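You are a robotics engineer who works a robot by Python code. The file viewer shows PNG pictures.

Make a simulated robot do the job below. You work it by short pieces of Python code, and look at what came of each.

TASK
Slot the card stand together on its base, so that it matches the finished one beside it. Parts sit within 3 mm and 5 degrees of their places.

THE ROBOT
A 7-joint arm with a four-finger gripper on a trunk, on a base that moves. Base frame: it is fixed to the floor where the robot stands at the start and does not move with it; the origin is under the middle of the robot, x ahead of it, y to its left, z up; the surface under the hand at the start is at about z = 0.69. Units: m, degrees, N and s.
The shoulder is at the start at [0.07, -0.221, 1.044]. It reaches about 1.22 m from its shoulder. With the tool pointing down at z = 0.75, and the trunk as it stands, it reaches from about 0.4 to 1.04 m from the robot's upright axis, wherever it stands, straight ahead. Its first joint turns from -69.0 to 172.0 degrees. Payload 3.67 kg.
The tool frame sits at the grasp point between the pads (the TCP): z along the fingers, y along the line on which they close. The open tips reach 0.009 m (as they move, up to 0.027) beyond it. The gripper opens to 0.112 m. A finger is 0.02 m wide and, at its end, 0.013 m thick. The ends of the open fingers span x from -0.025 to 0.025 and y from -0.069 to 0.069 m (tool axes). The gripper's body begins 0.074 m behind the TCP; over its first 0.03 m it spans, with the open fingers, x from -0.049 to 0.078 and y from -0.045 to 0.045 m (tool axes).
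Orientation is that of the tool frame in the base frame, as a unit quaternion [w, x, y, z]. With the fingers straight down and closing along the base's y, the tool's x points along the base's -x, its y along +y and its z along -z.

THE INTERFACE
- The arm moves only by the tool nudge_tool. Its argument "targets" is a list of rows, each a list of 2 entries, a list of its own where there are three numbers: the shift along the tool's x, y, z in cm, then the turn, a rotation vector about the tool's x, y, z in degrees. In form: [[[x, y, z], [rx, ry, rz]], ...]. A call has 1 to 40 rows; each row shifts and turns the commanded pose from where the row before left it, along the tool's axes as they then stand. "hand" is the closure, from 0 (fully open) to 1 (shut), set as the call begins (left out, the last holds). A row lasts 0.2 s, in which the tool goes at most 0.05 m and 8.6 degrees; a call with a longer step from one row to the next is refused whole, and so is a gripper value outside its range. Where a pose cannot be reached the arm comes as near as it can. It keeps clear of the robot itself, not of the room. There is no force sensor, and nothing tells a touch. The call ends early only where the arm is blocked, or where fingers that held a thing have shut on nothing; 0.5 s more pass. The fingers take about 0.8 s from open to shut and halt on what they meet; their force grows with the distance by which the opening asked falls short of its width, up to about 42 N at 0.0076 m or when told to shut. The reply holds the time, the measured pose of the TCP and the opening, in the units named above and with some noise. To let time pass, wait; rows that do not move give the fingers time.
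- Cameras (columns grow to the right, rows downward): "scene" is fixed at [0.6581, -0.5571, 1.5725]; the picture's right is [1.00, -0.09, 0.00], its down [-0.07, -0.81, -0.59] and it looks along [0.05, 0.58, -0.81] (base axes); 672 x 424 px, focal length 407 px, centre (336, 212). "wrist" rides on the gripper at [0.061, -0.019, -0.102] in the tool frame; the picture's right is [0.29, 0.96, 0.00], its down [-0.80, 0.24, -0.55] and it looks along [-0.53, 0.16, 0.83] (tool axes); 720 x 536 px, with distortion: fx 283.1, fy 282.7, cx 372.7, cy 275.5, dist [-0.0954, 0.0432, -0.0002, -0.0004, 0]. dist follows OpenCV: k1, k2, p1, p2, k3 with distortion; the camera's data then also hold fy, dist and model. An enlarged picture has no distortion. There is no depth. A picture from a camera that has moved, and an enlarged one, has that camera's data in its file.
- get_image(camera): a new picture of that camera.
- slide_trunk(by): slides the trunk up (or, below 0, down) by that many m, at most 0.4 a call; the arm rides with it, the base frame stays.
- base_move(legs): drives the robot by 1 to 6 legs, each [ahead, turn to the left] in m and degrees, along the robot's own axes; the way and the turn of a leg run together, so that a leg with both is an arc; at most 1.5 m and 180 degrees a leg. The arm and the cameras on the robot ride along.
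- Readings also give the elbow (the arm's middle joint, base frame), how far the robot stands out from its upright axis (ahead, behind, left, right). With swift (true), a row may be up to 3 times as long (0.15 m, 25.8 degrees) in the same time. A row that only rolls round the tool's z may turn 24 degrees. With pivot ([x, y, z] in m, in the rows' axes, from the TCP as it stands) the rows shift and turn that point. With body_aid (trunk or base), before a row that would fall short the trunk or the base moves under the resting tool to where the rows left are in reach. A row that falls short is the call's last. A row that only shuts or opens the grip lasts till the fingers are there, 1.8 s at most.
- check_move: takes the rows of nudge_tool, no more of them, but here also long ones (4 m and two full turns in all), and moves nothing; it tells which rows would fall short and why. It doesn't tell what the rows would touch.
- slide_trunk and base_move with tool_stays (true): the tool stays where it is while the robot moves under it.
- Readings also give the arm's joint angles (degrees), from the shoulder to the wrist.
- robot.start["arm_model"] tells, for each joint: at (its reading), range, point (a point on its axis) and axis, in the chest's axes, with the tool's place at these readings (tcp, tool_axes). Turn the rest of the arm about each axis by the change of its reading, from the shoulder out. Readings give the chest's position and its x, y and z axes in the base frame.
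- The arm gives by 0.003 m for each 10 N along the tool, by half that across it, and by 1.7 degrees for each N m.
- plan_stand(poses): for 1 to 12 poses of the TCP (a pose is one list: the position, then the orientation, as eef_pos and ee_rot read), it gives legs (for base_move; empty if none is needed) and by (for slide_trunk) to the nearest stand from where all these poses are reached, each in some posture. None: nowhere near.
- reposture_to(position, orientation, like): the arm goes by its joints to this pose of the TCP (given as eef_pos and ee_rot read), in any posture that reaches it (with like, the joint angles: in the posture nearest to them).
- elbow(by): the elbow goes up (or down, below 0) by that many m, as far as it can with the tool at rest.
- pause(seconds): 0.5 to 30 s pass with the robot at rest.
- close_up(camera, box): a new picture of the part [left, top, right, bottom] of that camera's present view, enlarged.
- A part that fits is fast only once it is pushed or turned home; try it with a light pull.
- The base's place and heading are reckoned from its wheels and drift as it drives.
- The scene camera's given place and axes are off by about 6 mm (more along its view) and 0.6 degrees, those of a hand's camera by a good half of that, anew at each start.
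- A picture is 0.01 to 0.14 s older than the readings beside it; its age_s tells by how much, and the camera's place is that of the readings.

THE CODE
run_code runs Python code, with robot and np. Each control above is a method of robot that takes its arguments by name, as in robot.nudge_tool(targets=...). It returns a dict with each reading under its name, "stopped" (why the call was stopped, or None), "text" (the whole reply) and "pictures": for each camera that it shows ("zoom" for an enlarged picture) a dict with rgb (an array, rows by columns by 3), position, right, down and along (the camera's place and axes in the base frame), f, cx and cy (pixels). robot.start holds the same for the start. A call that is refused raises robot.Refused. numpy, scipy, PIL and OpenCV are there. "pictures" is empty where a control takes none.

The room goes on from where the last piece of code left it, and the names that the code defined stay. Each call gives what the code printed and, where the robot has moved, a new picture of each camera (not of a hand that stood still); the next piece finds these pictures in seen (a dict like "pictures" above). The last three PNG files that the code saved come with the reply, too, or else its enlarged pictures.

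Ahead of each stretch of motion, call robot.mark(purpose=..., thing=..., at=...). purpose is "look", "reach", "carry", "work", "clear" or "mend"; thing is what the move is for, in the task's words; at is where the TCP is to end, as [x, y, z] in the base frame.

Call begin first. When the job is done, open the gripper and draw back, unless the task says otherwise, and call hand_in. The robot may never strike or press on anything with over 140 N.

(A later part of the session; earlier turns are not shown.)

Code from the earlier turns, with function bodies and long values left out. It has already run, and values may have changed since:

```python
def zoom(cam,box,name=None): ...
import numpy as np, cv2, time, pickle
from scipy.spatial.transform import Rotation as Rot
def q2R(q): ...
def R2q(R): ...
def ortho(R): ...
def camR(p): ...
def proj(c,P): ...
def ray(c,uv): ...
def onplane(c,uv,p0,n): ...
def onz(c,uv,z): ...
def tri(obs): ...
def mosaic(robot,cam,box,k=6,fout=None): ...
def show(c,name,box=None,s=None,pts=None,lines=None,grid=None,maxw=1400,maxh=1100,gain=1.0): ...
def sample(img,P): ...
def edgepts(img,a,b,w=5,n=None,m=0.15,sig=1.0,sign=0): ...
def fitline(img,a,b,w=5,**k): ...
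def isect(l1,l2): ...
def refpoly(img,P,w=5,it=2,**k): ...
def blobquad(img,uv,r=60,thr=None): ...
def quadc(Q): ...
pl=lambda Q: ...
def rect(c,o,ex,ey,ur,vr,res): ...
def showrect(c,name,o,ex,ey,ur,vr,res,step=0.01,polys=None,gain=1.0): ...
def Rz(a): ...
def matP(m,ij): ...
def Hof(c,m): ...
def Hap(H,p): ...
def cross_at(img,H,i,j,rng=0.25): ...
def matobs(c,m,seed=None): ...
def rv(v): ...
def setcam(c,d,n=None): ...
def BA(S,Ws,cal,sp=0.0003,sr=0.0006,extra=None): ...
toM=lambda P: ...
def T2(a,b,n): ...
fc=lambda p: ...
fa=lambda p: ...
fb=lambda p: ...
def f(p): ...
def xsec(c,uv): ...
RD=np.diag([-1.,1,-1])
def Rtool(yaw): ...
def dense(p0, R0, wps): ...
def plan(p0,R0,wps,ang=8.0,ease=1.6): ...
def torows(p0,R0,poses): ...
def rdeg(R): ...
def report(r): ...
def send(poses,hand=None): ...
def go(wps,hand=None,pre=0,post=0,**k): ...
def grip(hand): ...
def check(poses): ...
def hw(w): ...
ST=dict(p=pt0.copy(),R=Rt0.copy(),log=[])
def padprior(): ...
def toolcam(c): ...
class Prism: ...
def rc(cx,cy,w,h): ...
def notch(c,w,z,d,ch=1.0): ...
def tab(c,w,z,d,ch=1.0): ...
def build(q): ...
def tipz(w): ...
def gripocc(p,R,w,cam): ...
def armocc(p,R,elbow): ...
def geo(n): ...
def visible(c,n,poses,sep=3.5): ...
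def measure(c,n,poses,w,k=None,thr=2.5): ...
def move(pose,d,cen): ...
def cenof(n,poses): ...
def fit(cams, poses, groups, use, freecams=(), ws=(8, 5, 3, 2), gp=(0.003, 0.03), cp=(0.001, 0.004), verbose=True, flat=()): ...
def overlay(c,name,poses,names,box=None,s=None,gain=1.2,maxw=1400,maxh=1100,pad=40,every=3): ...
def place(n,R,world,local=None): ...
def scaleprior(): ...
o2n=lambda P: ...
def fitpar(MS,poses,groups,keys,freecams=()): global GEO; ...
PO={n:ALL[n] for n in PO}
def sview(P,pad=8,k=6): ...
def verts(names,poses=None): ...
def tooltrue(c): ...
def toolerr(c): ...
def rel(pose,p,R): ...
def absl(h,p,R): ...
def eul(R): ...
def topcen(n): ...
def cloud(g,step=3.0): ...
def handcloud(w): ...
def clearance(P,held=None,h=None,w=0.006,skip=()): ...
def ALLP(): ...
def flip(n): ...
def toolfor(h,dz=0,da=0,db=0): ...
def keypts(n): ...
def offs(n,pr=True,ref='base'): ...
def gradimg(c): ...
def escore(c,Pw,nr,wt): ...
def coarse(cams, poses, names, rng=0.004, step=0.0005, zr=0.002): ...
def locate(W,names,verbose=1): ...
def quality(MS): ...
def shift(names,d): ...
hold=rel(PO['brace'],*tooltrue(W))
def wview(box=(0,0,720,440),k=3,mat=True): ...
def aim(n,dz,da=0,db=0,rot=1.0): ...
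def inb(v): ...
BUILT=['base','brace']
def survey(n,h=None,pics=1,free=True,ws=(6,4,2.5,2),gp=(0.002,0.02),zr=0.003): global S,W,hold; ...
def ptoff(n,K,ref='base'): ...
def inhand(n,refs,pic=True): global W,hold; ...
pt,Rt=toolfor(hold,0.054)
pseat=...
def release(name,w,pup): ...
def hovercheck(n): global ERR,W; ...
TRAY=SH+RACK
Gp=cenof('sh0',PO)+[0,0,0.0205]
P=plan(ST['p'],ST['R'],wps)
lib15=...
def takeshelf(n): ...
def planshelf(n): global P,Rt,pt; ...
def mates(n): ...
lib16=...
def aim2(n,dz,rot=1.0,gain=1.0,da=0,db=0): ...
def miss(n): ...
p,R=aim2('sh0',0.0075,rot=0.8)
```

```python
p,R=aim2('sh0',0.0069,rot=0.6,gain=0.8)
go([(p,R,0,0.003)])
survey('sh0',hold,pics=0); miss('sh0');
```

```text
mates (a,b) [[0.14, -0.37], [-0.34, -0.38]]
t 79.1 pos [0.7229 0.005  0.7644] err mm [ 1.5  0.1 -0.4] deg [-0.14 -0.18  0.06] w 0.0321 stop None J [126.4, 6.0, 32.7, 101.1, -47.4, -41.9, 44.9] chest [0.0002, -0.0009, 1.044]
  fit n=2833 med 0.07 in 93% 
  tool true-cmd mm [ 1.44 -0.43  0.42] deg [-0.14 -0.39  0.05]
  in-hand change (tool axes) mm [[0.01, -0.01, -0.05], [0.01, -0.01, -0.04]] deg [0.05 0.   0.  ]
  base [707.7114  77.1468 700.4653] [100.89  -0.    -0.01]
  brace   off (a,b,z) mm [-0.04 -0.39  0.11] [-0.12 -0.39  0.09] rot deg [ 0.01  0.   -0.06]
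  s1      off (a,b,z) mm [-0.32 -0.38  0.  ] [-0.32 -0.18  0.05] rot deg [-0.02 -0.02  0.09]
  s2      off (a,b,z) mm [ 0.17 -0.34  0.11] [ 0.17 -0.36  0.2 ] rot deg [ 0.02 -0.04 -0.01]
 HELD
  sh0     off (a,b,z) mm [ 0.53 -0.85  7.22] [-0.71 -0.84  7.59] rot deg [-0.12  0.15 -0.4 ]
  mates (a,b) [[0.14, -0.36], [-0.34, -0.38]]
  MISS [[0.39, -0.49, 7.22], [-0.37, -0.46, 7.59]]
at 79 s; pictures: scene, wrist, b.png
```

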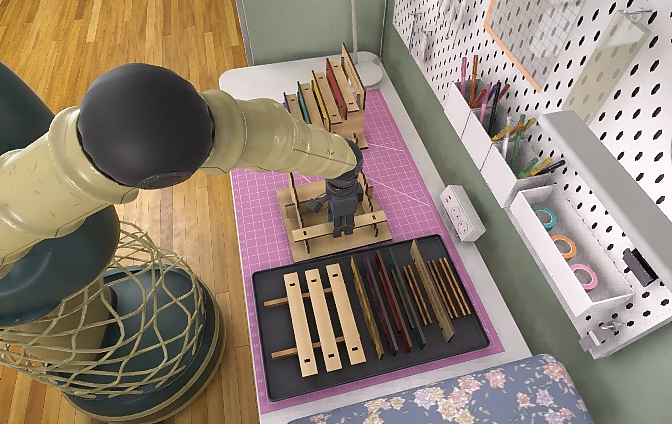

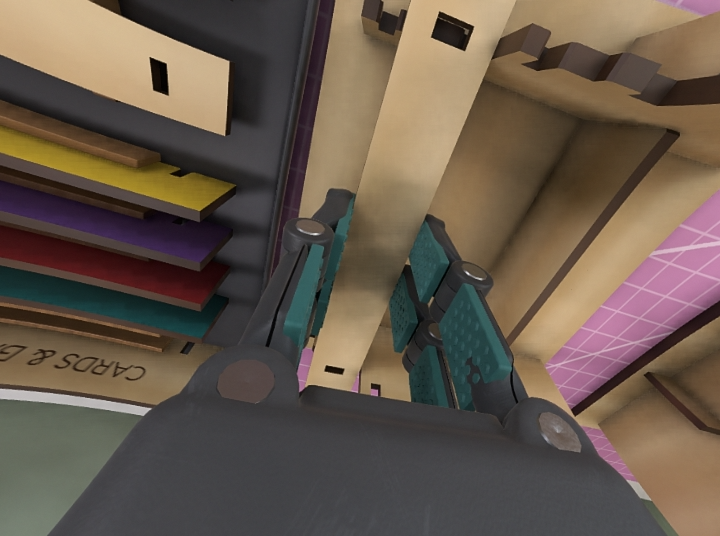

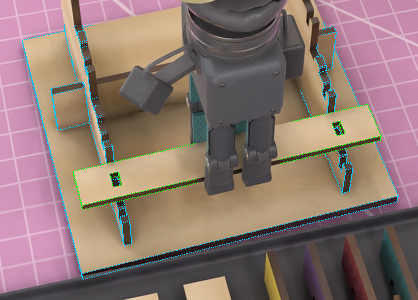

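```python
lib17=r'''
def feed(n,name,z_in,z_ok,rot=0.0,db=0):
    global pseat
    d,_=offs(n,False); z0=d[:,2].mean()/1000
    p,R=aim2(n,z_in,rot=rot,db=db)
    robot.mark(purpose='work',thing=name,at=(p-[0,0,z_in]).tolist())
    h=max(z0-z_in,0); N=max(2,int(np.ceil(h/0.0014))+1)
    send([(p+[0,0,h*s],R) for s in np.linspace(0.9,0,N)])
    survey(n,hold,pics=0); e=miss(n)
    if e[:,2].max()<z_ok:
        pseat,R=aim2(n,0.0,rot=0,gain=0.5)
        go([(pseat-[0,0,0.004],R,0,0.003)])
        survey(n,hold,pics=1); miss(n); return True
    return False
'''
open('lib17.py','w').write(lib17); exec(lib17)
print(feed('sh0','lowest shelf',0.0035,5.0))
```

```text
mates (a,b) [[0.14, -0.36], [-0.34, -0.38]]
t 80.4 pos [0.7204 0.0052 0.7602] err mm [-0.5  0.4 -0.7] deg [-0.03 -0.06  0.06] w 0.0321 stop None J [125.8, 6.4, 33.0, 101.3, -48.5, -41.9, 45.8] chest [-0.0, -0.0009, 1.0436]
  fit n=2784 med 0.07 in 93% 
  tool true-cmd mm [-0.08 -0.67 -0.27] deg [-0.12 -0.38  0.07]
  in-hand change (tool axes) mm [[-0.0, -0.0, -0.01], [-0.0, -0.01, 0.03]] deg [0.02 0.01 0.  ]
  base [707.7183  77.1403 700.4696] [100.89  -0.    -0.01]
  brace   off (a,b,z) mm [-0.06  0.07  0.1 ] [-0.19  0.07  0.12] rot deg [-0.01  0.03 -0.1 ]
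  s1      off (a,b,z) mm [-0.38  0.23  0.02] [-0.38 -0.4   0.08] rot deg [-0.44 -0.02 -0.27]
  s2      off (a,b,z) mm [0.18 0.28 0.12] [ 0.17 -0.35  0.21] rot deg [-0.4  -0.04 -0.27]
 HELD
  sh0     off (a,b,z) mm [0.56 1.17 2.64] [-0.63  1.17  2.94] rot deg [-0.1   0.15 -0.38]
  mates (a,b) [[0.15, 0.68], [-0.4, 0.66]]
  MISS [[0.41, 0.49, 2.64], [-0.23, 0.51, 2.94]]
  mates (a,b) [[0.15, 0.68], [-0.4, 0.66]]
t 81.4 pos [0.7205 0.0042 0.7587] err mm [-0.7 -0.6  4.6] deg [ 0.08 -0.05  0.06] w 0.0321 stop None J [125.5, 6.5, 33.0, 101.1, -48.5, -41.8, 45.4] chest [-0.0004, -0.0009, 1.0437]
  fit n=2688 med 0.07 in 92% 
  tool true-cmd mm [ 0.18 -0.89  3.71] deg [ 0.06 -0.24  0.13]
  in-hand change (tool axes) mm [[-0.01, 0.01, -0.05], [-0.01, -0.01, 0.01]] deg [0.01 0.02 0.01]
  base [707.7069  77.13   700.4683] [100.89  -0.    -0.01]
  brace   off (a,b,z) mm [-0.03  0.01  0.09] [-0.15  0.01  0.09] rot deg [-0.    0.02 -0.08]
  s1      off (a,b,z) mm [-0.44  0.29  0.04] [-0.44 -0.33  0.07] rot deg [ 0.13 -0.01 -0.27]
  s2      off (a,b,z) mm [0.19 0.34 0.13] [ 0.19 -0.32  0.25] rot deg [ 0.15 -0.05 -0.28]
 HELD
  sh0     off (a,b,z) mm [0.25 0.73 0.03] [-0.76  0.73 -0.03] rot deg [ 0.02 -0.04 -0.32]
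  mates (a,b) [[0.14, 0.28], [-0.45, 0.25]]
  MISS [[0.11, 0.45, 0.03], [-0.31, 0.48, -0.03]]
True
at 81 s; pictures: scene, wrist, b.png
```

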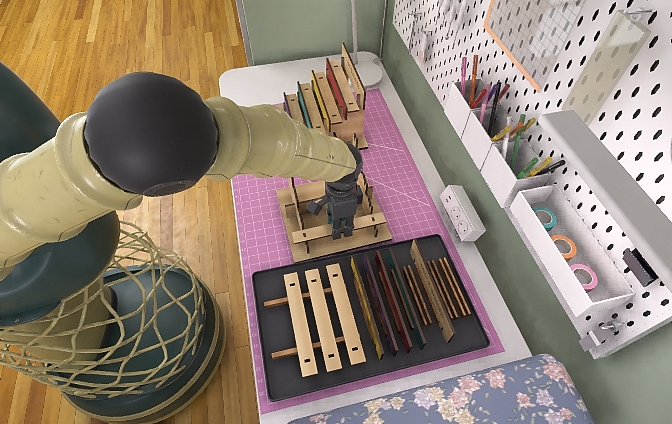

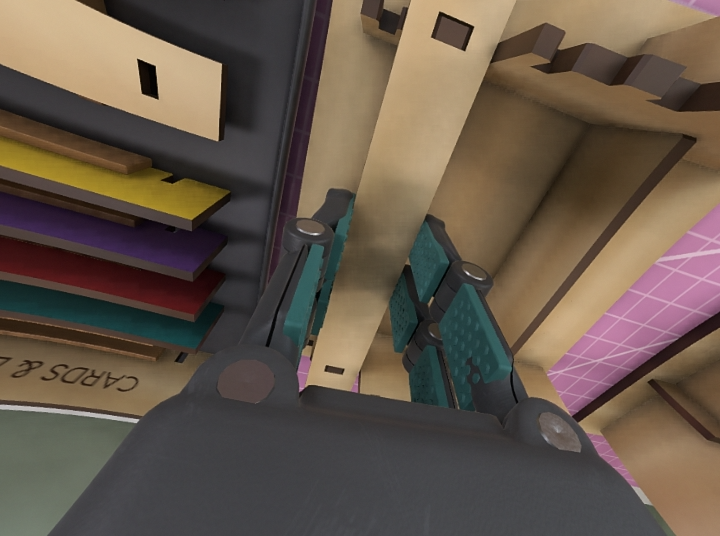

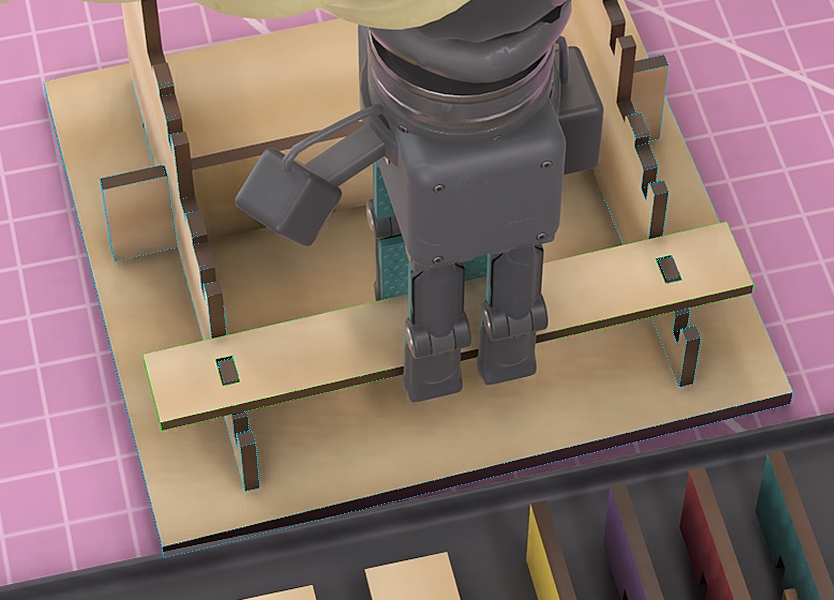

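```python
lib18=r'''
def nextshelf(done,dname,n,name):
    release(dname,0.040,pseat+[0,0,0.04]); BUILT.append(done)
    Gp=cenof(n,PO)+[0,0,0.0205]; Rp=Rtool(98.55); b=np.array([-0.0008,0.0012,0])
    wps=[(pseat+[0,0,0.048],ST['R'],0.022,0.025),(Gp+[0.005,0.02,0.065],Rp,0.035,0.045),(Gp+b+[0,0,0.02],Rp,0,0.02)]
    P=plan(ST['p'],ST['R'],wps,ang=8.5); clearance(P,w=0.04)
    assert 'every row' in check(P)['text']
    robot.mark(purpose='reach',thing=name,at=Gp.tolist())
    send(P); takeshelf(n)
'''
open('lib18.py','w').write(lib18); exec(lib18)
nextshelf('sh0','lowest shelf','sh1','second shelf')
```

```text
t 82.2 pos [0.7213 0.0047 0.7573] err mm [ 0.1 -0.1 -0.8] deg [ 0.08 -0.05  0.06] w 0.0395 stop None J [125.6, 6.5, 33.0, 101.2, -48.4, -41.8, 45.4] chest [0.0002, -0.001, 1.0435]
clear hand/part: 3sh0 18sh0 37sh0 37sh0 36sh0 36sh0 40sh0 47s2 57s2 57sh3 57sh2 55sh2 47sh2 30sh2 15sh2 10sh2
every row is in reach
t 85.9 pos [ 0.612  -0.2204  0.753 ] err mm [ 2.1  0.1 -0. ] deg [ 0.01 -0.16  0.05] w 0.0395 stop None J [129.6, 38.2, 30.1, 122.8, -77.3, -48.2, -35.2] chest [-0.0, -0.0012, 1.0436]
  tool true-cmd mm [ 2.13 -0.57  0.45] deg [ 0.14 -0.18  0.09]
  fit n=1014 med 0.14 in 95% w/purple(n95,84%,0.45)
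  sh1     moved [0.01 0.05 0.  ] [-0.   -0.    0.02] sd [0.01 0.01 0.02] [0.01 0.01 0.01]
  fit n=166 med 0.06 in 100% 
t 87.0 pos [ 0.6104 -0.2233  0.7333] err mm [ 1.2 -2.   0.6] deg [ 0.07 -0.27 -0.24] w 0.0395 stop None J [127.9, 37.4, 29.1, 122.4, -79.1, -46.3, -34.1] chest [0.0001, -0.0013, 1.0436]
t 87.6 pos [ 0.6104 -0.2217  0.7321] err mm [ 1.2 -0.4 -0.6] deg [ 0.15 -0.34 -0.24] w 0.0321 stop None J [128.0, 37.4, 29.2, 122.4, -79.1, -46.3, -34.1] chest [0.0001, -0.0011, 1.0436]
  tool true-cmd mm [ 2.56 -1.14  0.49] deg [ 0.26 -0.4  -0.09]
  fit n=682 med 0.12 in 99% 
  coarse [ 0.5   0.75 -0.5 ]
  sh1     moved [0.24 0.13 0.6 ] [-0.06 -0.19 -0.06] sd [0.06 0.03 0.21] [0.13 0.24 0.04]
  fit n=178 med 0.07 in 98% 
[0.711  0.0511 0.8041] [10.9284 -0.1812 -0.0533]
clear hand/part: 8sh2/21sh2 20sh2/30sh2 42sh2/46sh2 48sh2/40s2 54sh2/38sh0 59sh3/39sh0 -/44sh0 56yell/50sh0 56yell/53s1 59sh0/41s1 -/42s1 -/42s1 57sh0/29s1 45brac/14s1 35brac/7s1 31brac/5s1
every row is in reach
at 88 s; pictures: scene, wrist, a.png
```

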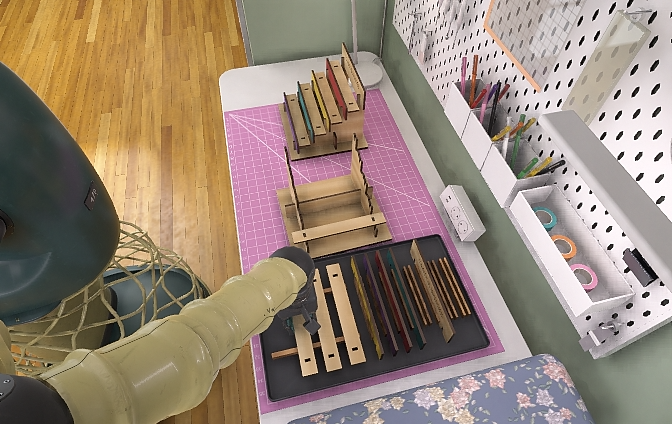

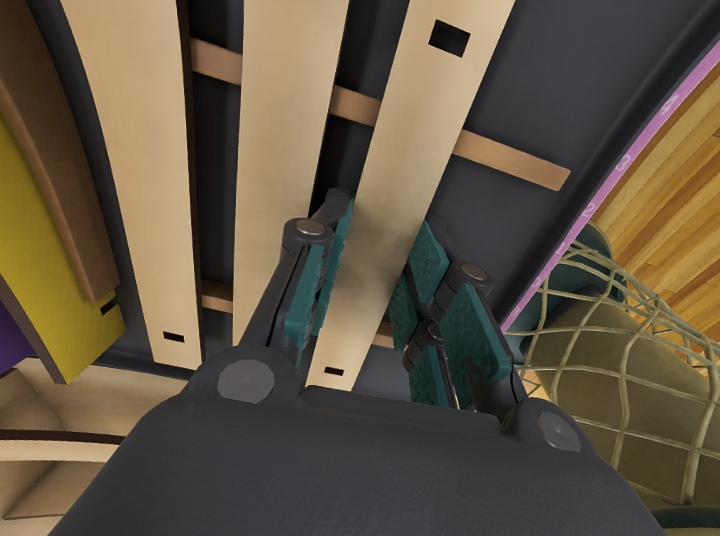

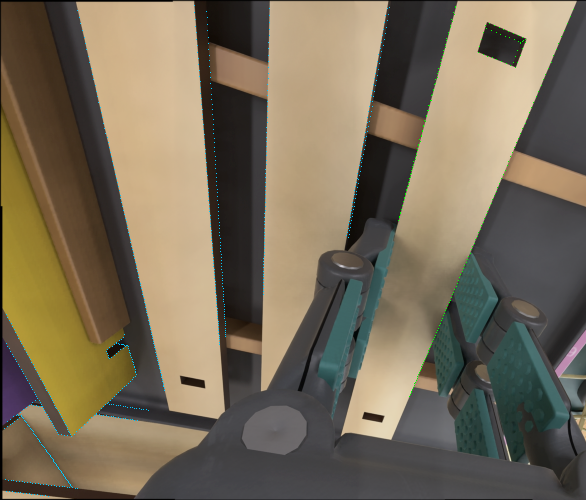

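```python
lib19=r'''
def lineup(n,z,rot=0.5,gain=1.0,da=0):
    d,_=offs(n,False); z0=d[:,2].mean()/1000
    p,R=aim2(n,z,rot=rot,gain=gain,da=da); h=z0-z
    go([(p+[0,0,0.75*h],R,0.001,0.003),(p,R,0,0.002)])
    survey(n,hold,pics=0); return miss(n)
def bring(n,name,dz):
    robot.mark(purpose='carry',thing=name,at=(pt-[0,0,dz]).tolist())
    send(P); TRAY.remove(n)
    survey(n,hold,pics=1); return miss(n)
'''
open('lib19.py','w').write(lib19); exec(lib19)
e=bring('sh1','second shelf',0.012)
assert np.abs(e[:,:2]).max()<7 and 9<e[:,2].min()
lineup('sh1',0.0078,da=-0.0002);
```

```text
t 91.1 pos [0.7116 0.0474 0.8024] err mm [-0.1  0.2 -1.7] deg [ 0.04 -0.04 -0.02] w 0.0321 stop None J [128.7, 4.3, 36.3, 100.7, -45.4, -44.8, 46.6] chest [-0.0001, 0.0004, 1.0434]
  fit n=3762 med 0.06 in 93% 
  tool true-cmd mm [ 0.9  -0.46 -0.66] deg [-0.02 -0.25  0.04]
  in-hand change (tool axes) mm [[0.05, 0.1, 0.23], [0.05, -0.03, -0.02]] deg [-0.36 -0.08  0.04]
  base [707.7394  77.1205 700.4776] [100.9   -0.01  -0.02]
  brace   off (a,b,z) mm [0.   0.03 0.13] [-0.09  0.03  0.08] rot deg [ 0.03 -0.02 -0.07]
  s1      off (a,b,z) mm [-0.38  0.28 -0.03] [-0.38 -0.33 -0.01] rot deg [-0.01 -0.01 -0.26]
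  s2      off (a,b,z) mm [0.22 0.35 0.05] [ 0.21 -0.31  0.16] rot deg [ 0.01 -0.05 -0.28]
  sh0     off (a,b,z) mm [0.26 0.82 0.01] [-0.81  0.82 -0.01] rot deg [ 0.01 -0.04 -0.34]
 HELD
  sh1     off (a,b,z) mm [-4.6  -0.82 10.74] [-4.6  -0.82 11.73] rot deg [-0.31 -0.28  0.  ]
  mates (a,b) [[0.15, 0.16], [-0.4, 0.14]]
  MISS [[-4.75, -0.98, 10.74], [-4.2, -0.96, 11.73]]
  mates (a,b) [[0.15, 0.16], [-0.4, 0.14]]
t 92.2 pos [0.7103 0.051  0.7999] err mm [ 0.3 -0.3 -0.7] deg [ 0.21 -0.17  0.07] w 0.0321 stop None J [128.5, 3.8, 36.2, 100.7, -45.4, -44.5, 46.9] chest [-0.0002, 0.0005, 1.0434]
  fit n=3722 med 0.06 in 93% 
  tool true-cmd mm [ 0.82 -0.71 -0.25] deg [ 0.18 -0.41  0.14]
  in-hand change (tool axes) mm [[-0.0, 0.01, 0.0], [-0.0, -0.02, 0.02]] deg [0.03 0.01 0.01]
  base [707.7371  77.1411 700.4769] [100.9   -0.01  -0.02]
  brace   off (a,b,z) mm [-0.    0.04  0.1 ] [-0.11  0.04  0.08] rot deg [ 0.02 -0.   -0.08]
  s1      off (a,b,z) mm [-0.49  0.32 -0.02] [-0.49 -0.28 -0.19] rot deg [ 0.02  0.07 -0.25]
  s2      off (a,b,z) mm [0.23 0.35 0.05] [ 0.22 -0.31  0.18] rot deg [ 0.02 -0.05 -0.28]
  sh0     off (a,b,z) mm [0.27 0.83 0.01] [-0.79  0.83 -0.02] rot deg [ 0.01 -0.04 -0.34]
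 HELD
  sh1     off (a,b,z) mm [-0.5   0.19  7.66] [-0.5   0.19  8.75] rot deg [-0.35 -0.28  0.  ]
  mates (a,b) [[0.15, 0.16], [-0.39, 0.14]]
  MISS [[-0.65, 0.03, 7.66], [-0.11, 0.05, 8.75]]
at 92 s; pictures: scene, wrist, b.png
```

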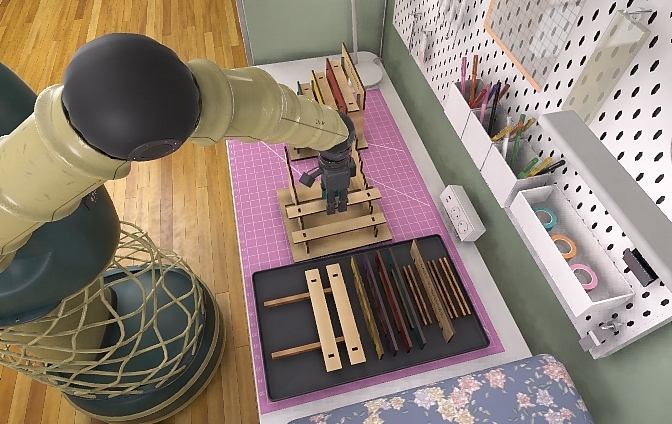

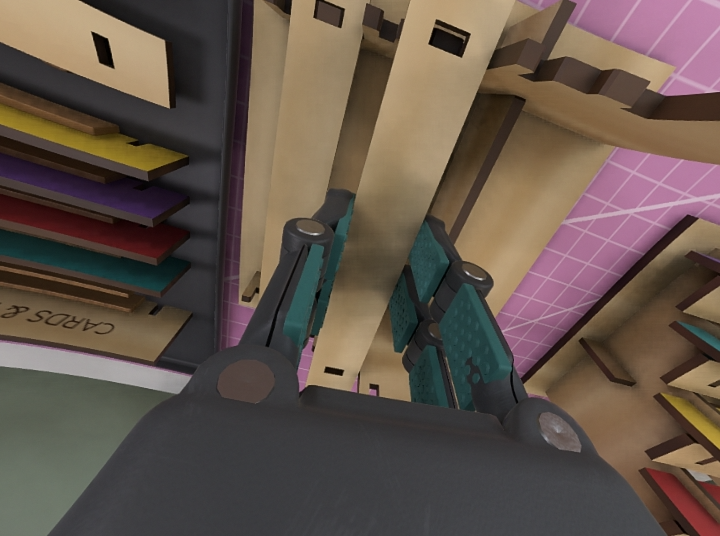

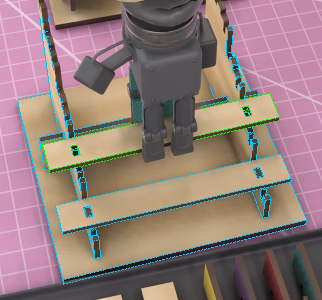

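```python
print(feed('sh1','second shelf',0.0035,5.0))
```

```text
mates (a,b) [[0.15, 0.16], [-0.39, 0.14]]
t 93.6 pos [0.7099 0.0525 0.7952] err mm [-0.1  0.8 -0.7] deg [ 0.21 -0.17  0.07] w 0.0321 stop None J [128.2, 3.6, 36.0, 100.7, -45.5, -44.1, 46.9] chest [-0.0002, 0.0005, 1.0434]
  fit n=3707 med 0.06 in 93% w/s2(n817,83%,0.20)
  tool true-cmd mm [ 0.94 -0.72 -0.35] deg [ 0.17 -0.39  0.15]
  in-hand change (tool axes) mm [[-0.01, 0.02, 0.01], [-0.01, 0.01, 0.02]] deg [-0.02  0.01  0.  ]
  base [707.7424  77.135  700.4849] [100.9   -0.01  -0.01]
  brace   off (a,b,z) mm [-0.    0.04  0.13] [-0.12  0.04  0.12] rot deg [ 0.01 -0.01 -0.09]
  s1      off (a,b,z) mm [-0.39  0.28 -0.06] [-0.39 -0.31 -0.08] rot deg [-0.    0.01 -0.25]
  s2      off (a,b,z) mm [0.13 0.36 0.02] [ 0.13 -0.24  0.11] rot deg [ 0.01 -0.04 -0.26]
  sh0     off (a,b,z) mm [ 0.21  0.83 -0.02] [-0.8   0.83 -0.  ] rot deg [-0.01 -0.04 -0.32]
 HELD
  sh1     off (a,b,z) mm [-0.14  0.04  2.87] [-0.13  0.04  3.87] rot deg [-0.32 -0.29  0.01]
  mates (a,b) [[0.08, 0.19], [-0.37, 0.14]]
  MISS [[-0.22, -0.15, 2.87], [0.24, -0.1, 3.87]]
  mates (a,b) [[0.08, 0.19], [-0.37, 0.14]]
t 94.8 pos [0.7111 0.0515 0.7921] err mm [ 1.2 -0.1  3.5] deg [-0.04  0.04  0.18] w 0.0321 stop None J [127.8, 3.4, 35.9, 100.3, -45.3, -44.3, 46.7] chest [0.0006, -0.0012, 1.0433]
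  fit n=3758 med 0.06 in 92% w/s2(n846,81%,0.21)
  tool true-cmd mm [ 1.28 -0.82  3.63] deg [-0.01 -0.1   0.19]
  in-hand change (tool axes) mm [[0.0, 0.02, -0.05], [0.0, -0.03, 0.02]] deg [-0.02  0.02  0.02]
  base [707.7423  77.1308 700.4946] [100.9   -0.01  -0.01]
  brace   off (a,b,z) mm [-0.02  0.03  0.12] [-0.14  0.03  0.11] rot deg [ 0.    0.03 -0.09]
  s1      off (a,b,z) mm [-0.37  0.29 -0.13] [-0.37 -0.31 -0.25] rot deg [ 0.21  0.05 -0.26]
  s2      off (a,b,z) mm [0.01 0.36 0.04] [ 0.   -0.22  0.13] rot deg [ 0.04 -0.04 -0.25]
  sh0     off (a,b,z) mm [ 0.09  0.74 -0.03] [-0.78  0.74 -0.  ] rot deg [-0.01 -0.03 -0.28]
 HELD
  sh1     off (a,b,z) mm [-0.39 -0.07  0.01] [-0.3  -0.07 -0.05] rot deg [ 0.02 -0.19  0.03]
  mates (a,b) [[-0.05, 0.16], [-0.3, -0.16]]
  MISS [[-0.34, -0.23, 0.01], [0.0, 0.09, -0.05]]
True
at 95 s; pictures: scene, wrist, b.png
```

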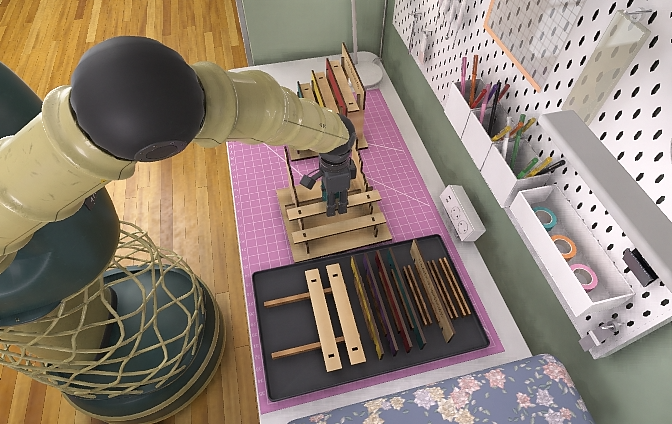

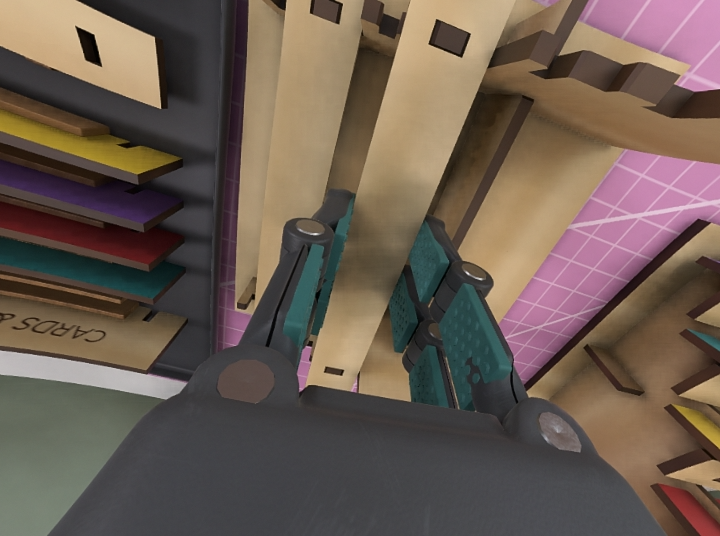

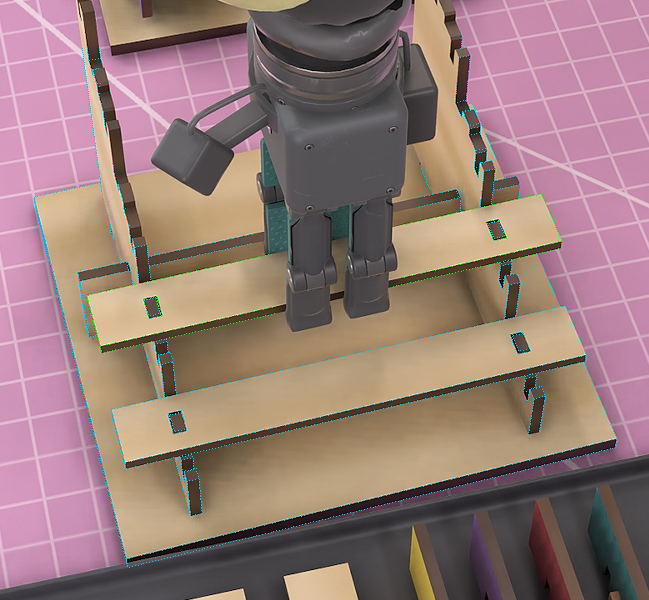

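```python
nextshelf('sh1','second shelf','sh2','third shelf')
```

```text
t 95.6 pos [0.7106 0.0515 0.791 ] err mm [ 0.7 -0.1 -1.6] deg [-0.04  0.04  0.18] w 0.04 stop None J [127.9, 3.4, 35.9, 100.5, -45.3, -44.1, 46.7] chest [0.0012, -0.0002, 1.0448]
clear hand/part: 3sh1 18sh1 35sh1 32sh1 28sh1 32sh1 47sh1 53sh0 52yell 52yell 55yell 59yell 48sh3 30sh3 15sh3 10sh2
every row is in reach
t 99.3 pos [ 0.6609 -0.2139  0.7533] err mm [-0.1  0.8  0.3] deg [-0.24 -0.1   0.21] w 0.04 stop None J [125.8, 37.3, 34.0, 115.7, -74.4, -51.1, -39.9] chest [0.0011, -0.0006, 1.0451]
  tool true-cmd mm [ 1.54 -1.36  0.21] deg [-0.01 -0.13  0.35]
  fit n=976 med 0.15 in 97% w/purple(n161,92%,0.34) w/teal(n45,100%,0.25)
  sh2     moved [ 0.03 -0.    0.  ] [-0.   -0.    0.02] sd [0.02 0.01 0.02] [0.01 0.01 0.01]
  fit n=168 med 0.06 in 100% 
t 100.6 pos [ 0.6615 -0.2162  0.7322] err mm [ 0.8 -1.2 -0.7] deg [-0.25 -0.23  0.29] w 0.04 stop None J [124.3, 36.5, 33.1, 115.4, -75.8, -49.2, -39.1] chest [0.0012, -0.0005, 1.0451]
t 101.2 pos [ 0.6619 -0.2159  0.7325] err mm [ 1.2 -0.9 -0.4] deg [-0.25 -0.23  0.29] w 0.0315 stop None J [124.3, 36.5, 33.1, 115.4, -75.7, -49.2, -39.1] chest [0.0011, -0.0005, 1.0451]
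  tool true-cmd mm [ 1.86 -1.59  0.14] deg [-0.05 -0.3   0.4 ]
  fit n=637 med 0.13 in 99% w/purple(n109,100%,0.47)
  coarse [ 0.5  -0.25  0.5 ]
  sh2     moved [0.09 0.02 0.14] [-0.04 -0.18  0.01] sd [0.05 0.03 0.19] [0.11 0.22 0.03]
  fit n=166 med 0.07 in 100% 
[0.7032 0.0984 0.8374] [11.0942 -0.0197  0.0276]
clear hand/part: 8sh3/21sh3 21sh3/32sh3 46sh3/49s2 59sh3/50sh0 -/53sh0 -/51sh1 -/49sh1 -/51sh1 -/54s1 -/45s1 -/46s1 -/43s1 57sh1/29s1 45sh1/14s1 38sh1/7s1 35sh1/5s1
every row is in reach
at 101 s; pictures: scene, wrist, a.png
```

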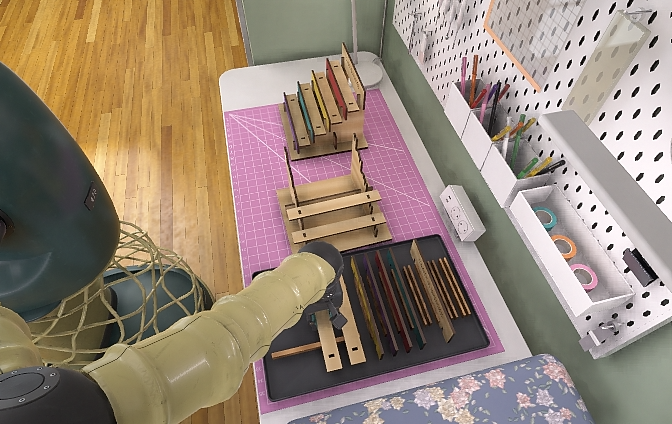

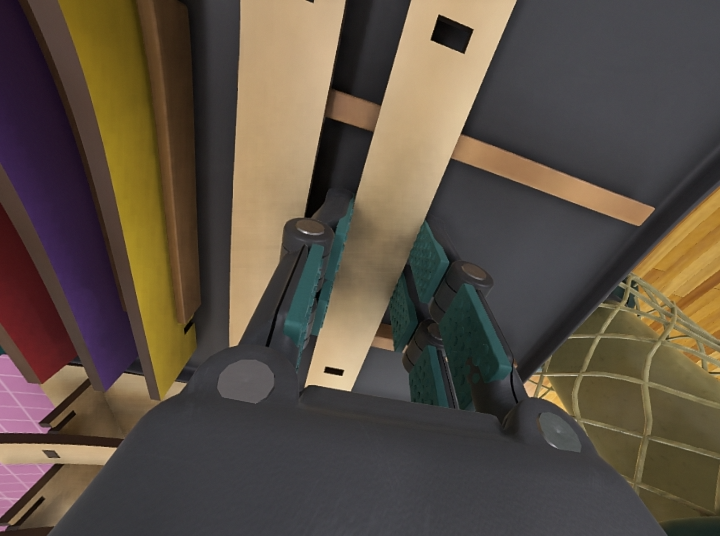

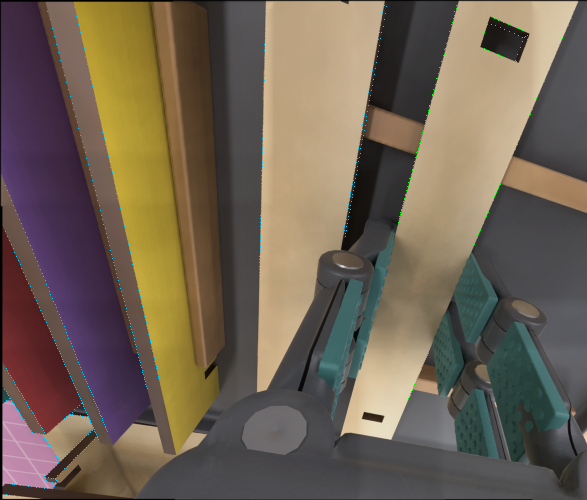

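```python
e=bring('sh2','third shelf',0.012)
assert np.abs(e[:,:2]).max()<7 and 9<e[:,2].min()
lineup('sh2',0.0078,da=-0.0001);
```

```text
t 104.8 pos [0.7034 0.0941 0.8359] err mm [-0.5 -0.4 -1.5] deg [-0.13 -0.11  0.16] w 0.0315 stop None J [130.5, 1.4, 39.3, 98.8, -42.0, -47.8, 47.0] chest [0.0011, -0.0002, 1.0446]
  fit n=4434 med 0.05 in 93% w/s2(n844,81%,0.17) s/base(n264,84%,0.06)
  tool true-cmd mm [ 0.15 -1.14 -0.1 ] deg [ 0.03 -0.23  0.21]
  in-hand change (tool axes) mm [[0.01, 0.02, 0.11], [0.01, 0.01, -0.02]] deg [-0.17 -0.04  0.01]
  base [707.7309  77.1347 700.4966] [100.89  -0.01  -0.02]
  brace   off (a,b,z) mm [ 0.05 -0.02  0.01] [-0.02 -0.02 -0.07] rot deg [ 0.06  0.03 -0.04]
  s1      off (a,b,z) mm [-0.39  0.3  -0.01] [-0.39 -0.23  0.07] rot deg [ 0.02 -0.03 -0.22]
  s2      off (a,b,z) mm [0.01 0.32 0.01] [ 0.01 -0.26  0.1 ] rot deg [-0.16 -0.04 -0.24]
  sh0     off (a,b,z) mm [ 0.08  0.82 -0.01] [-0.76  0.82 -0.07] rot deg [ 0.02 -0.03 -0.27]
  sh1     off (a,b,z) mm [-0.39  0.14  0.02] [-0.31  0.14 -0.06] rot deg [ 0.02 -0.07  0.03]
 HELD
  sh2     off (a,b,z) mm [-5.47 -0.04 11.44] [-4.82 -0.03 12.27] rot deg [-0.26 -0.16  0.21]
  mates (a,b) [[-0.06, 0.29], [-0.46, -0.06]]
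  MISS [[-5.41, -0.33, 11.44], [-4.36, 0.03, 12.27]]
  mates (a,b) [[-0.06, 0.29], [-0.46, -0.06]]
t 105.9 pos [0.7022 0.0987 0.833 ] err mm [-0.7 -0.5 -0.3] deg [ 0.2  -0.2   0.32] w 0.0315 stop None J [130.2, 0.8, 39.3, 98.5, -41.9, -47.5, 47.2] chest [0.0011, -0.0002, 1.0446]
  fit n=4373 med 0.05 in 93% w/s2(n765,83%,0.18) s/base(n264,84%,0.06)
  tool true-cmd mm [ 0.56 -0.97 -0.4 ] deg [ 0.14 -0.32  0.41]
  in-hand change (tool axes) mm [[0.01, 0.02, 0.08], [0.01, -0.01, -0.0]] deg [-0.04 -0.03  0.01]
  base [707.7261  77.1289 700.4965] [100.89  -0.01  -0.02]
  brace   off (a,b,z) mm [-0.03  0.    0.1 ] [-0.06  0.   -0.02] rot deg [ 0.09  0.04 -0.02]
  s1      off (a,b,z) mm [-0.4   0.3  -0.01] [-0.4  -0.23  0.03] rot deg [ 0.02 -0.02 -0.23]
  s2      off (a,b,z) mm [0.02 0.31 0.01] [ 0.01 -0.26  0.11] rot deg [-0.16 -0.04 -0.24]
  sh0     off (a,b,z) mm [ 0.08  0.81 -0.  ] [-0.76  0.82 -0.07] rot deg [ 0.02 -0.01 -0.26]
  sh1     off (a,b,z) mm [-0.39  0.14  0.02] [-0.31  0.14 -0.04] rot deg [ 0.02 -0.05  0.03]
 HELD
  sh2     off (a,b,z) mm [-0.6  -0.36  7.03] [ 0.14 -0.36  7.89] rot deg [-0.27 -0.22  0.24]
  mates (a,b) [[-0.07, 0.29], [-0.43, -0.07]]
  MISS [[-0.53, -0.65, 7.03], [0.57, -0.29, 7.89]]
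at 106 s; pictures: scene, wrist, b.png
```

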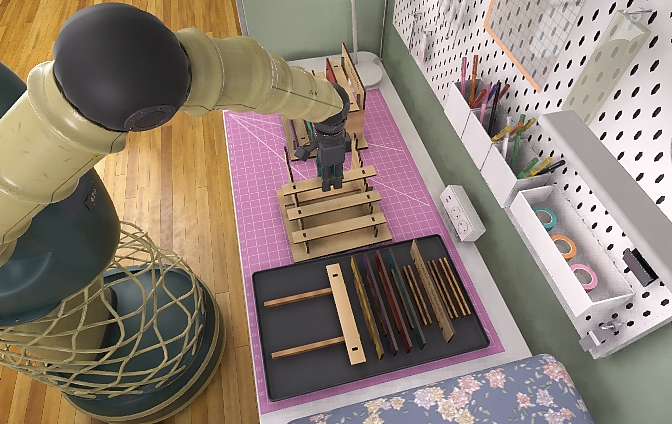

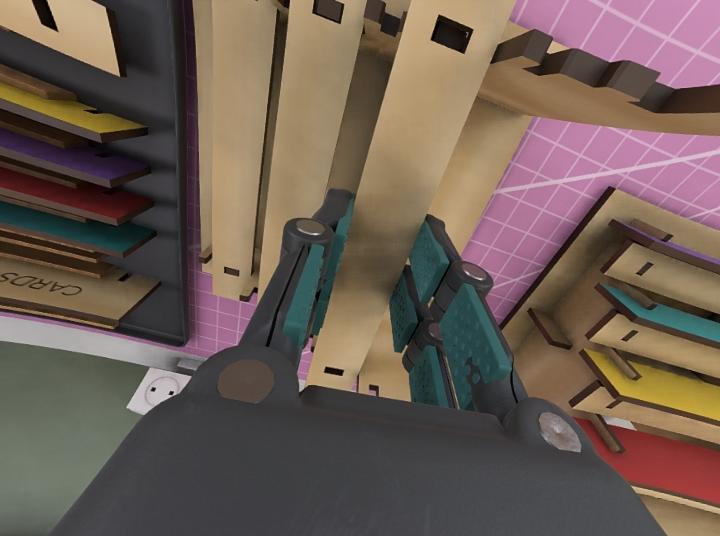

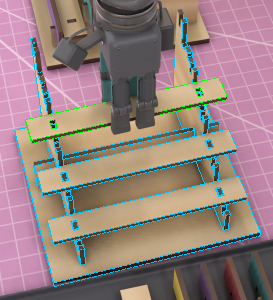

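```python
print(feed('sh2','third shelf',0.0035,5.0,rot=0.3))
```

```text
mates (a,b) [[-0.07, 0.29], [-0.43, -0.07]]
t 107.2 pos [0.7031 0.0983 0.8287] err mm [ 0.6 -0.9 -0.7] deg [ 0.05 -0.29 -0.04] w 0.0315 stop None J [130.0, 0.6, 39.0, 98.5, -41.8, -47.1, 47.6] chest [0.0011, -0.0002, 1.0446]
  fit n=4368 med 0.05 in 94% 
  tool true-cmd mm [ 1.08 -0.8  -0.39] deg [ 0.22 -0.42  0.02]
  in-hand change (tool axes) mm [[0.01, -0.0, 0.01], [0.01, 0.02, 0.06]] deg [ 0.02  0.02 -0.01]
  base [707.7247  77.1385 700.4815] [100.89   0.    -0.01]
  brace   off (a,b,z) mm [-0.1   0.03  0.22] [-0.08  0.03  0.03] rot deg [0.14 0.02 0.02]
  s1      off (a,b,z) mm [-0.37  0.22  0.01] [-0.37 -0.27  0.09] rot deg [-0.01 -0.04 -0.21]
  s2      off (a,b,z) mm [0.2  0.31 0.  ] [ 0.2  -0.25  0.11] rot deg [ 0.01 -0.05 -0.24]
  sh0     off (a,b,z) mm [ 0.27  0.76 -0.04] [-0.75  0.77 -0.06] rot deg [ 0.01 -0.02 -0.32]
  sh1     off (a,b,z) mm [-0.2   0.16 -0.01] [-0.31  0.16 -0.03] rot deg [ 0.01 -0.07 -0.03]
 HELD
  sh2     off (a,b,z) mm [ 0.24 -0.46  3.04] [-0.57 -0.46  3.95] rot deg [-0.29 -0.2  -0.26]
  mates (a,b) [[0.11, -0.06], [-0.45, -0.06]]
  MISS [[0.13, -0.4, 3.04], [-0.12, -0.4, 3.95]]
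  mates (a,b) [[0.11, -0.06], [-0.45, -0.06]]
t 108.3 pos [0.7032 0.098  0.8242] err mm [ 0.9 -1.1  2.3] deg [ 0.03 -0.07  0.09] w 0.0315 stop None J [129.2, 0.8, 39.4, 98.3, -42.6, -47.5, 48.1] chest [0.0001, -0.0006, 1.0445]
  fit n=4352 med 0.06 in 93% w/s2(n787,83%,0.18)
  tool true-cmd mm [ 1.12 -0.78  3.6 ] deg [ 0.05 -0.16  0.08]
  in-hand change (tool axes) mm [[0.0, 0.01, -0.07], [0.0, -0.04, 0.02]] deg [-0.03  0.03  0.01]
  base [707.7261  77.126  700.4949] [100.89   0.    -0.  ]
  brace   off (a,b,z) mm [0.02 0.   0.07] [ 0.02  0.   -0.09] rot deg [0.11 0.   0.01]
  s1      off (a,b,z) mm [-0.34  0.23  0.  ] [-0.34 -0.23  0.1 ] rot deg [ 0.07 -0.04 -0.19]
  s2      off (a,b,z) mm [0.38 0.22 0.02] [ 0.38 -0.24  0.15] rot deg [-0.   -0.06 -0.2 ]
  sh0     off (a,b,z) mm [ 0.45  0.68 -0.03] [-0.71  0.68 -0.06] rot deg [ 0.01 -0.02 -0.37]
  sh1     off (a,b,z) mm [-0.03  0.04 -0.01] [-0.27  0.04 -0.05] rot deg [ 0.01 -0.03 -0.08]
 HELD
  sh2     off (a,b,z) mm [ 0.11 -0.17  0.04] [-0.54 -0.17 -0.03] rot deg [ 0.02 -0.12 -0.2 ]
  mates (a,b) [[0.27, -0.06], [-0.42, -0.18]]
  MISS [[-0.16, -0.11, 0.04], [-0.12, 0.01, -0.03]]
True
at 108 s; pictures: scene, wrist, b.png
```

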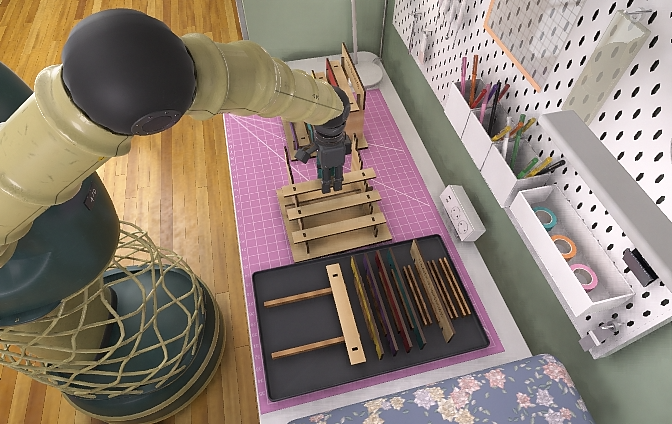

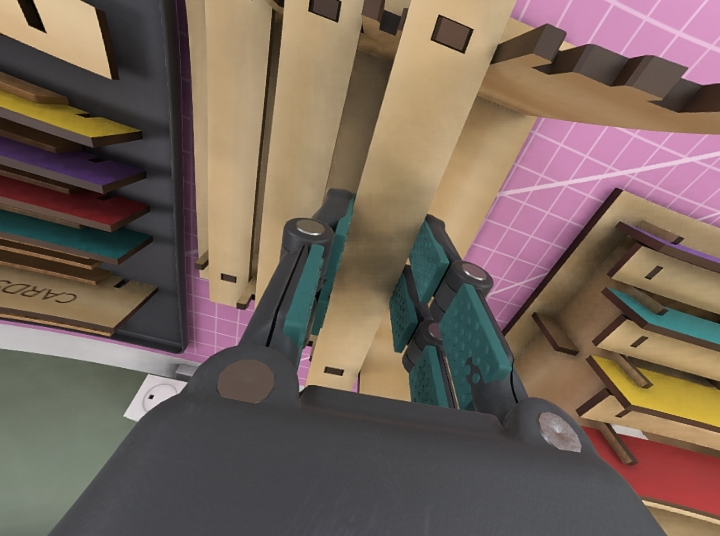

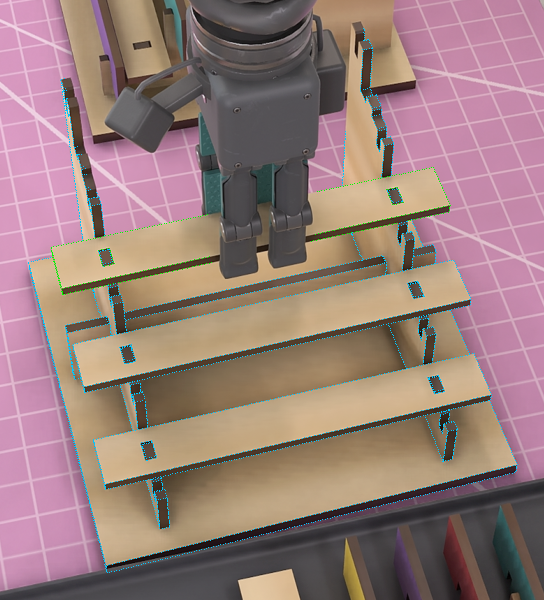

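```python
nextshelf('sh2','third shelf','sh3','top shelf')
```

```text
t 109.1 pos [0.7023 0.0995 0.8246] err mm [ 0.   0.4 -1.3] deg [0.02 0.05 0.09] w 0.0396 stop None J [129.4, 0.8, 39.3, 98.5, -42.5, -47.4, 48.1] chest [-0.0002, 0.0014, 1.0436]
clear hand/part: 3sh2 18sh2 33sh2 26sh2 23sh2 40sh2 42sh1 54sh1 60yell 53yell 46yell 39yell 26yell 13yell 15yell 10sh3
every row is in reach
t 112.8 pos [ 0.7118 -0.2059  0.7518] err mm [-0.9 -0.9 -1.2] deg [-0.15 -0.17  0.05] w 0.0396 stop None J [121.9, 35.3, 37.6, 108.3, -71.6, -53.4, -43.8] chest [-0.0004, 0.001, 1.0435]
  tool true-cmd mm [ 0.32 -0.76 -0.89] deg [-0.04 -0.03  0.16]
  fit n=696 med 0.20 in 99% w/purple(n113,100%,0.29) w/base(n49,100%,0.31)
  sh3     moved [0.   0.03 0.  ] [-0.   -0.    0.01] sd [0.02 0.01 0.02] [0.01 0.01 0.01]
  fit n=169 med 0.06 in 99% 
t 113.9 pos [ 0.7126 -0.2062  0.7331] err mm [-0.7 -0.6 -0.6] deg [-0.2  -0.05  0.  ] w 0.0396 stop None J [120.6, 34.7, 36.8, 107.8, -72.3, -51.9, -43.5] chest [-0.0004, 0.0009, 1.0435]
t 114.5 pos [ 0.7128 -0.2064  0.7328] err mm [-0.5 -0.8 -0.9] deg [-0.2  -0.05  0.  ] w 0.0319 stop None J [120.6, 34.7, 36.8, 107.8, -72.4, -51.9, -43.6] chest [-0.0004, 0.001, 1.0435]
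  tool true-cmd mm [ 1.16 -2.15 -0.16] deg [-0.13 -0.07  0.06]
  fit n=566 med 0.23 in 96% w/purple(n109,90%,0.29) w/base(n36,83%,0.31)
  coarse [ 0.25 -0.25 -0.25]
  sh3     moved [0.29 0.14 0.31] [-0.06 -0.14 -0.18] sd [0.06 0.03 0.2 ] [0.12 0.2  0.04]
  fit n=180 med 0.08 in 99% 
[0.693  0.1454 0.8724] [11.1226  0.0132  0.1054]
clear hand/part: 19yell/32yell 19yell/32yell 30yell/37yell 47yell/51yell -/59sh1 -/60sh1 -/- -/60sh2 -/59sh2 -/51s1 -/49s1 -/43s1 58sh2/29s1 47sh2/14s1 39sh2/7s1 36sh2/5s1
every row is in reach
at 115 s; pictures: scene, wrist, a.png
```

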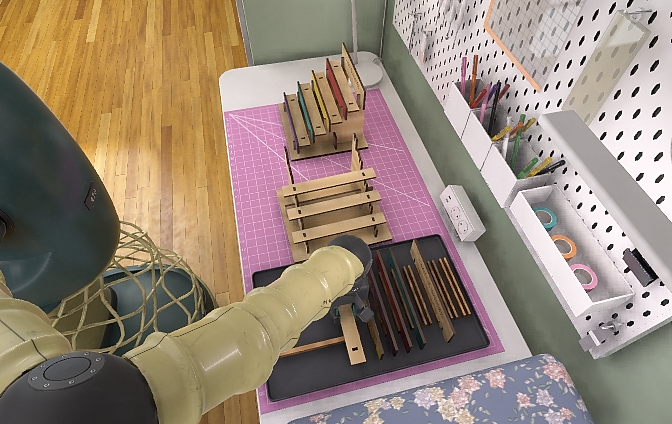

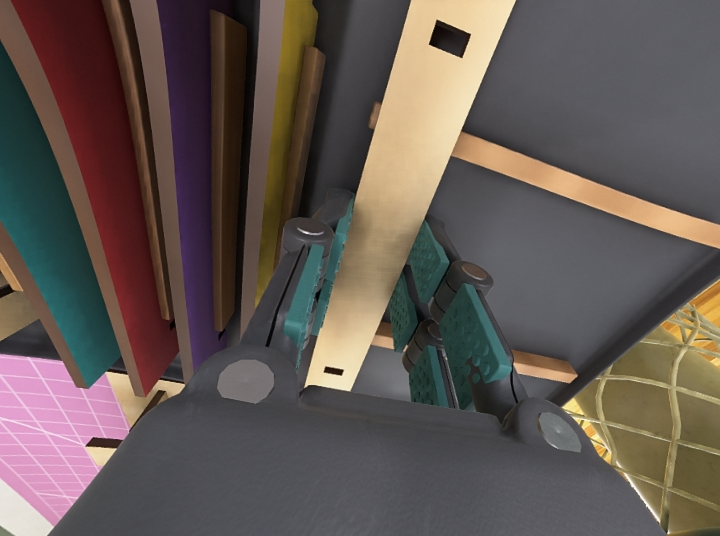

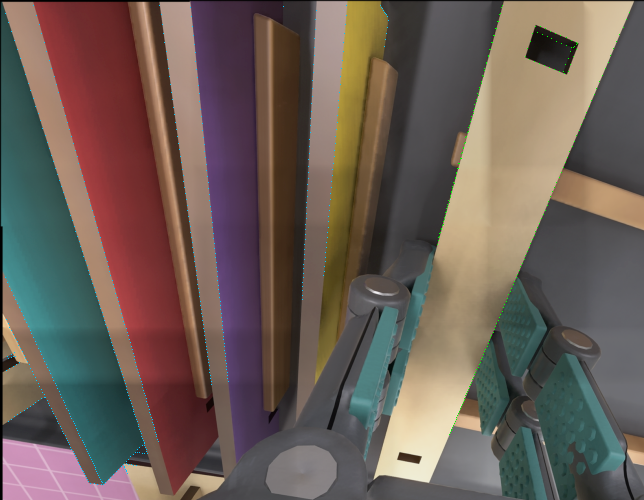

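```python
e=bring('sh3','top shelf',0.012)
assert np.abs(e[:,:2]).max()<7 and 9<e[:,2].min()
lineup('sh3',0.0078,da=-0.0001);
```

```text
t 118.0 pos [0.6943 0.1416 0.8708] err mm [ 0.6  0.2 -1.6] deg [ 0.01 -0.02  0.13] w 0.0319 stop None J [132.0, -1.4, 42.5, 96.2, -38.8, -51.0, 48.0] chest [-0.0005, 0.0014, 1.0435]
  fit n=4918 med 0.06 in 94% 
  tool true-cmd mm [ 0.86 -0.8  -1.  ] deg [ 0.08 -0.13  0.11]
  in-hand change (tool axes) mm [[-0.02, 0.01, 0.05], [-0.02, 0.01, -0.06]] deg [-0.2  -0.04 -0.  ]
  base [707.7406  77.12   700.4975] [100.89   0.    -0.01]
  brace   off (a,b,z) mm [-0.06 -0.    0.  ] [ 0.04 -0.   -0.28] rot deg [0.2  0.12 0.07]
  s1      off (a,b,z) mm [-0.37  0.24  0.02] [-0.37 -0.24  0.06] rot deg [ 0.03 -0.02 -0.2 ]
  s2      off (a,b,z) mm [ 0.41  0.23 -0.04] [ 0.41 -0.24  0.12] rot deg [-0.03 -0.07 -0.2 ]
  sh0     off (a,b,z) mm [ 0.45  0.69 -0.04] [-0.74  0.7  -0.06] rot deg [ 0.01 -0.04 -0.38]
  sh1     off (a,b,z) mm [-0.04  0.09  0.  ] [-0.31  0.09 -0.03] rot deg [ 0.01 -0.   -0.09]
  sh2     off (a,b,z) mm [ 0.13 -0.11  0.07] [-0.53 -0.11  0.01] rot deg [ 0.02 -0.14 -0.21]
 HELD
  sh3     off (a,b,z) mm [-5.08 -0.77 10.72] [-4.74 -0.77 11.28] rot deg [-0.18 -0.26  0.11]
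  mates (a,b) [[0.23, -0.13], [-0.41, -0.3]]
  MISS [[-5.31, -0.64, 10.72], [-4.33, -0.47, 11.28]]
  mates (a,b) [[0.23, -0.13], [-0.41, -0.3]]
t 119.2 pos [0.691  0.1455 0.8682] err mm [-1.3 -0.5 -1. ] deg [ 0.27 -0.07  0.28] w 0.0319 stop None J [131.9, -2.0, 42.5, 96.1, -38.7, -50.7, 48.2] chest [-0.0004, 0.0013, 1.0435]
  fit n=4805 med 0.06 in 94% w/s2(n616,83%,0.14)
  tool true-cmd mm [ 0.56 -0.34 -0.4 ] deg [ 0.24 -0.2   0.29]
  in-hand change (tool axes) mm [[0.02, 0.02, 0.1], [0.02, 0.02, 0.08]] deg [-0.01 -0.01 -0.  ]
  base [707.7306  77.1387 700.4939] [100.89   0.01  -0.01]
  brace   off (a,b,z) mm [-0.31  0.03  0.14] [-0.22  0.03 -0.14] rot deg [0.2  0.27 0.06]
  s1      off (a,b,z) mm [-0.25  0.2  -0.  ] [-0.25 -0.25 -0.03] rot deg [ 0.03  0.01 -0.19]
  s2      off (a,b,z) mm [ 0.43  0.23 -0.05] [ 0.43 -0.24  0.11] rot deg [-0.01 -0.07 -0.2 ]
  sh0     off (a,b,z) mm [ 0.46  0.68 -0.02] [-0.59  0.69 -0.04] rot deg [ 0.01 -0.11 -0.33]
  sh1     off (a,b,z) mm [-0.02  0.06 -0.01] [-0.11  0.06 -0.06] rot deg [ 0.02 -0.11 -0.03]
  sh2     off (a,b,z) mm [ 0.13 -0.14  0.04] [-0.38 -0.14 -0.02] rot deg [ 0.02 -0.09 -0.16]
 HELD
  sh3     off (a,b,z) mm [ 0.19 -0.04  8.03] [ 0.59 -0.04  8.62] rot deg [-0.19 -0.29  0.13]
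  mates (a,b) [[0.26, -0.19], [-0.22, -0.31]]
  MISS [[-0.07, 0.15, 8.03], [0.81, 0.27, 8.62]]
at 119 s; pictures: scene, wrist, b.png
```

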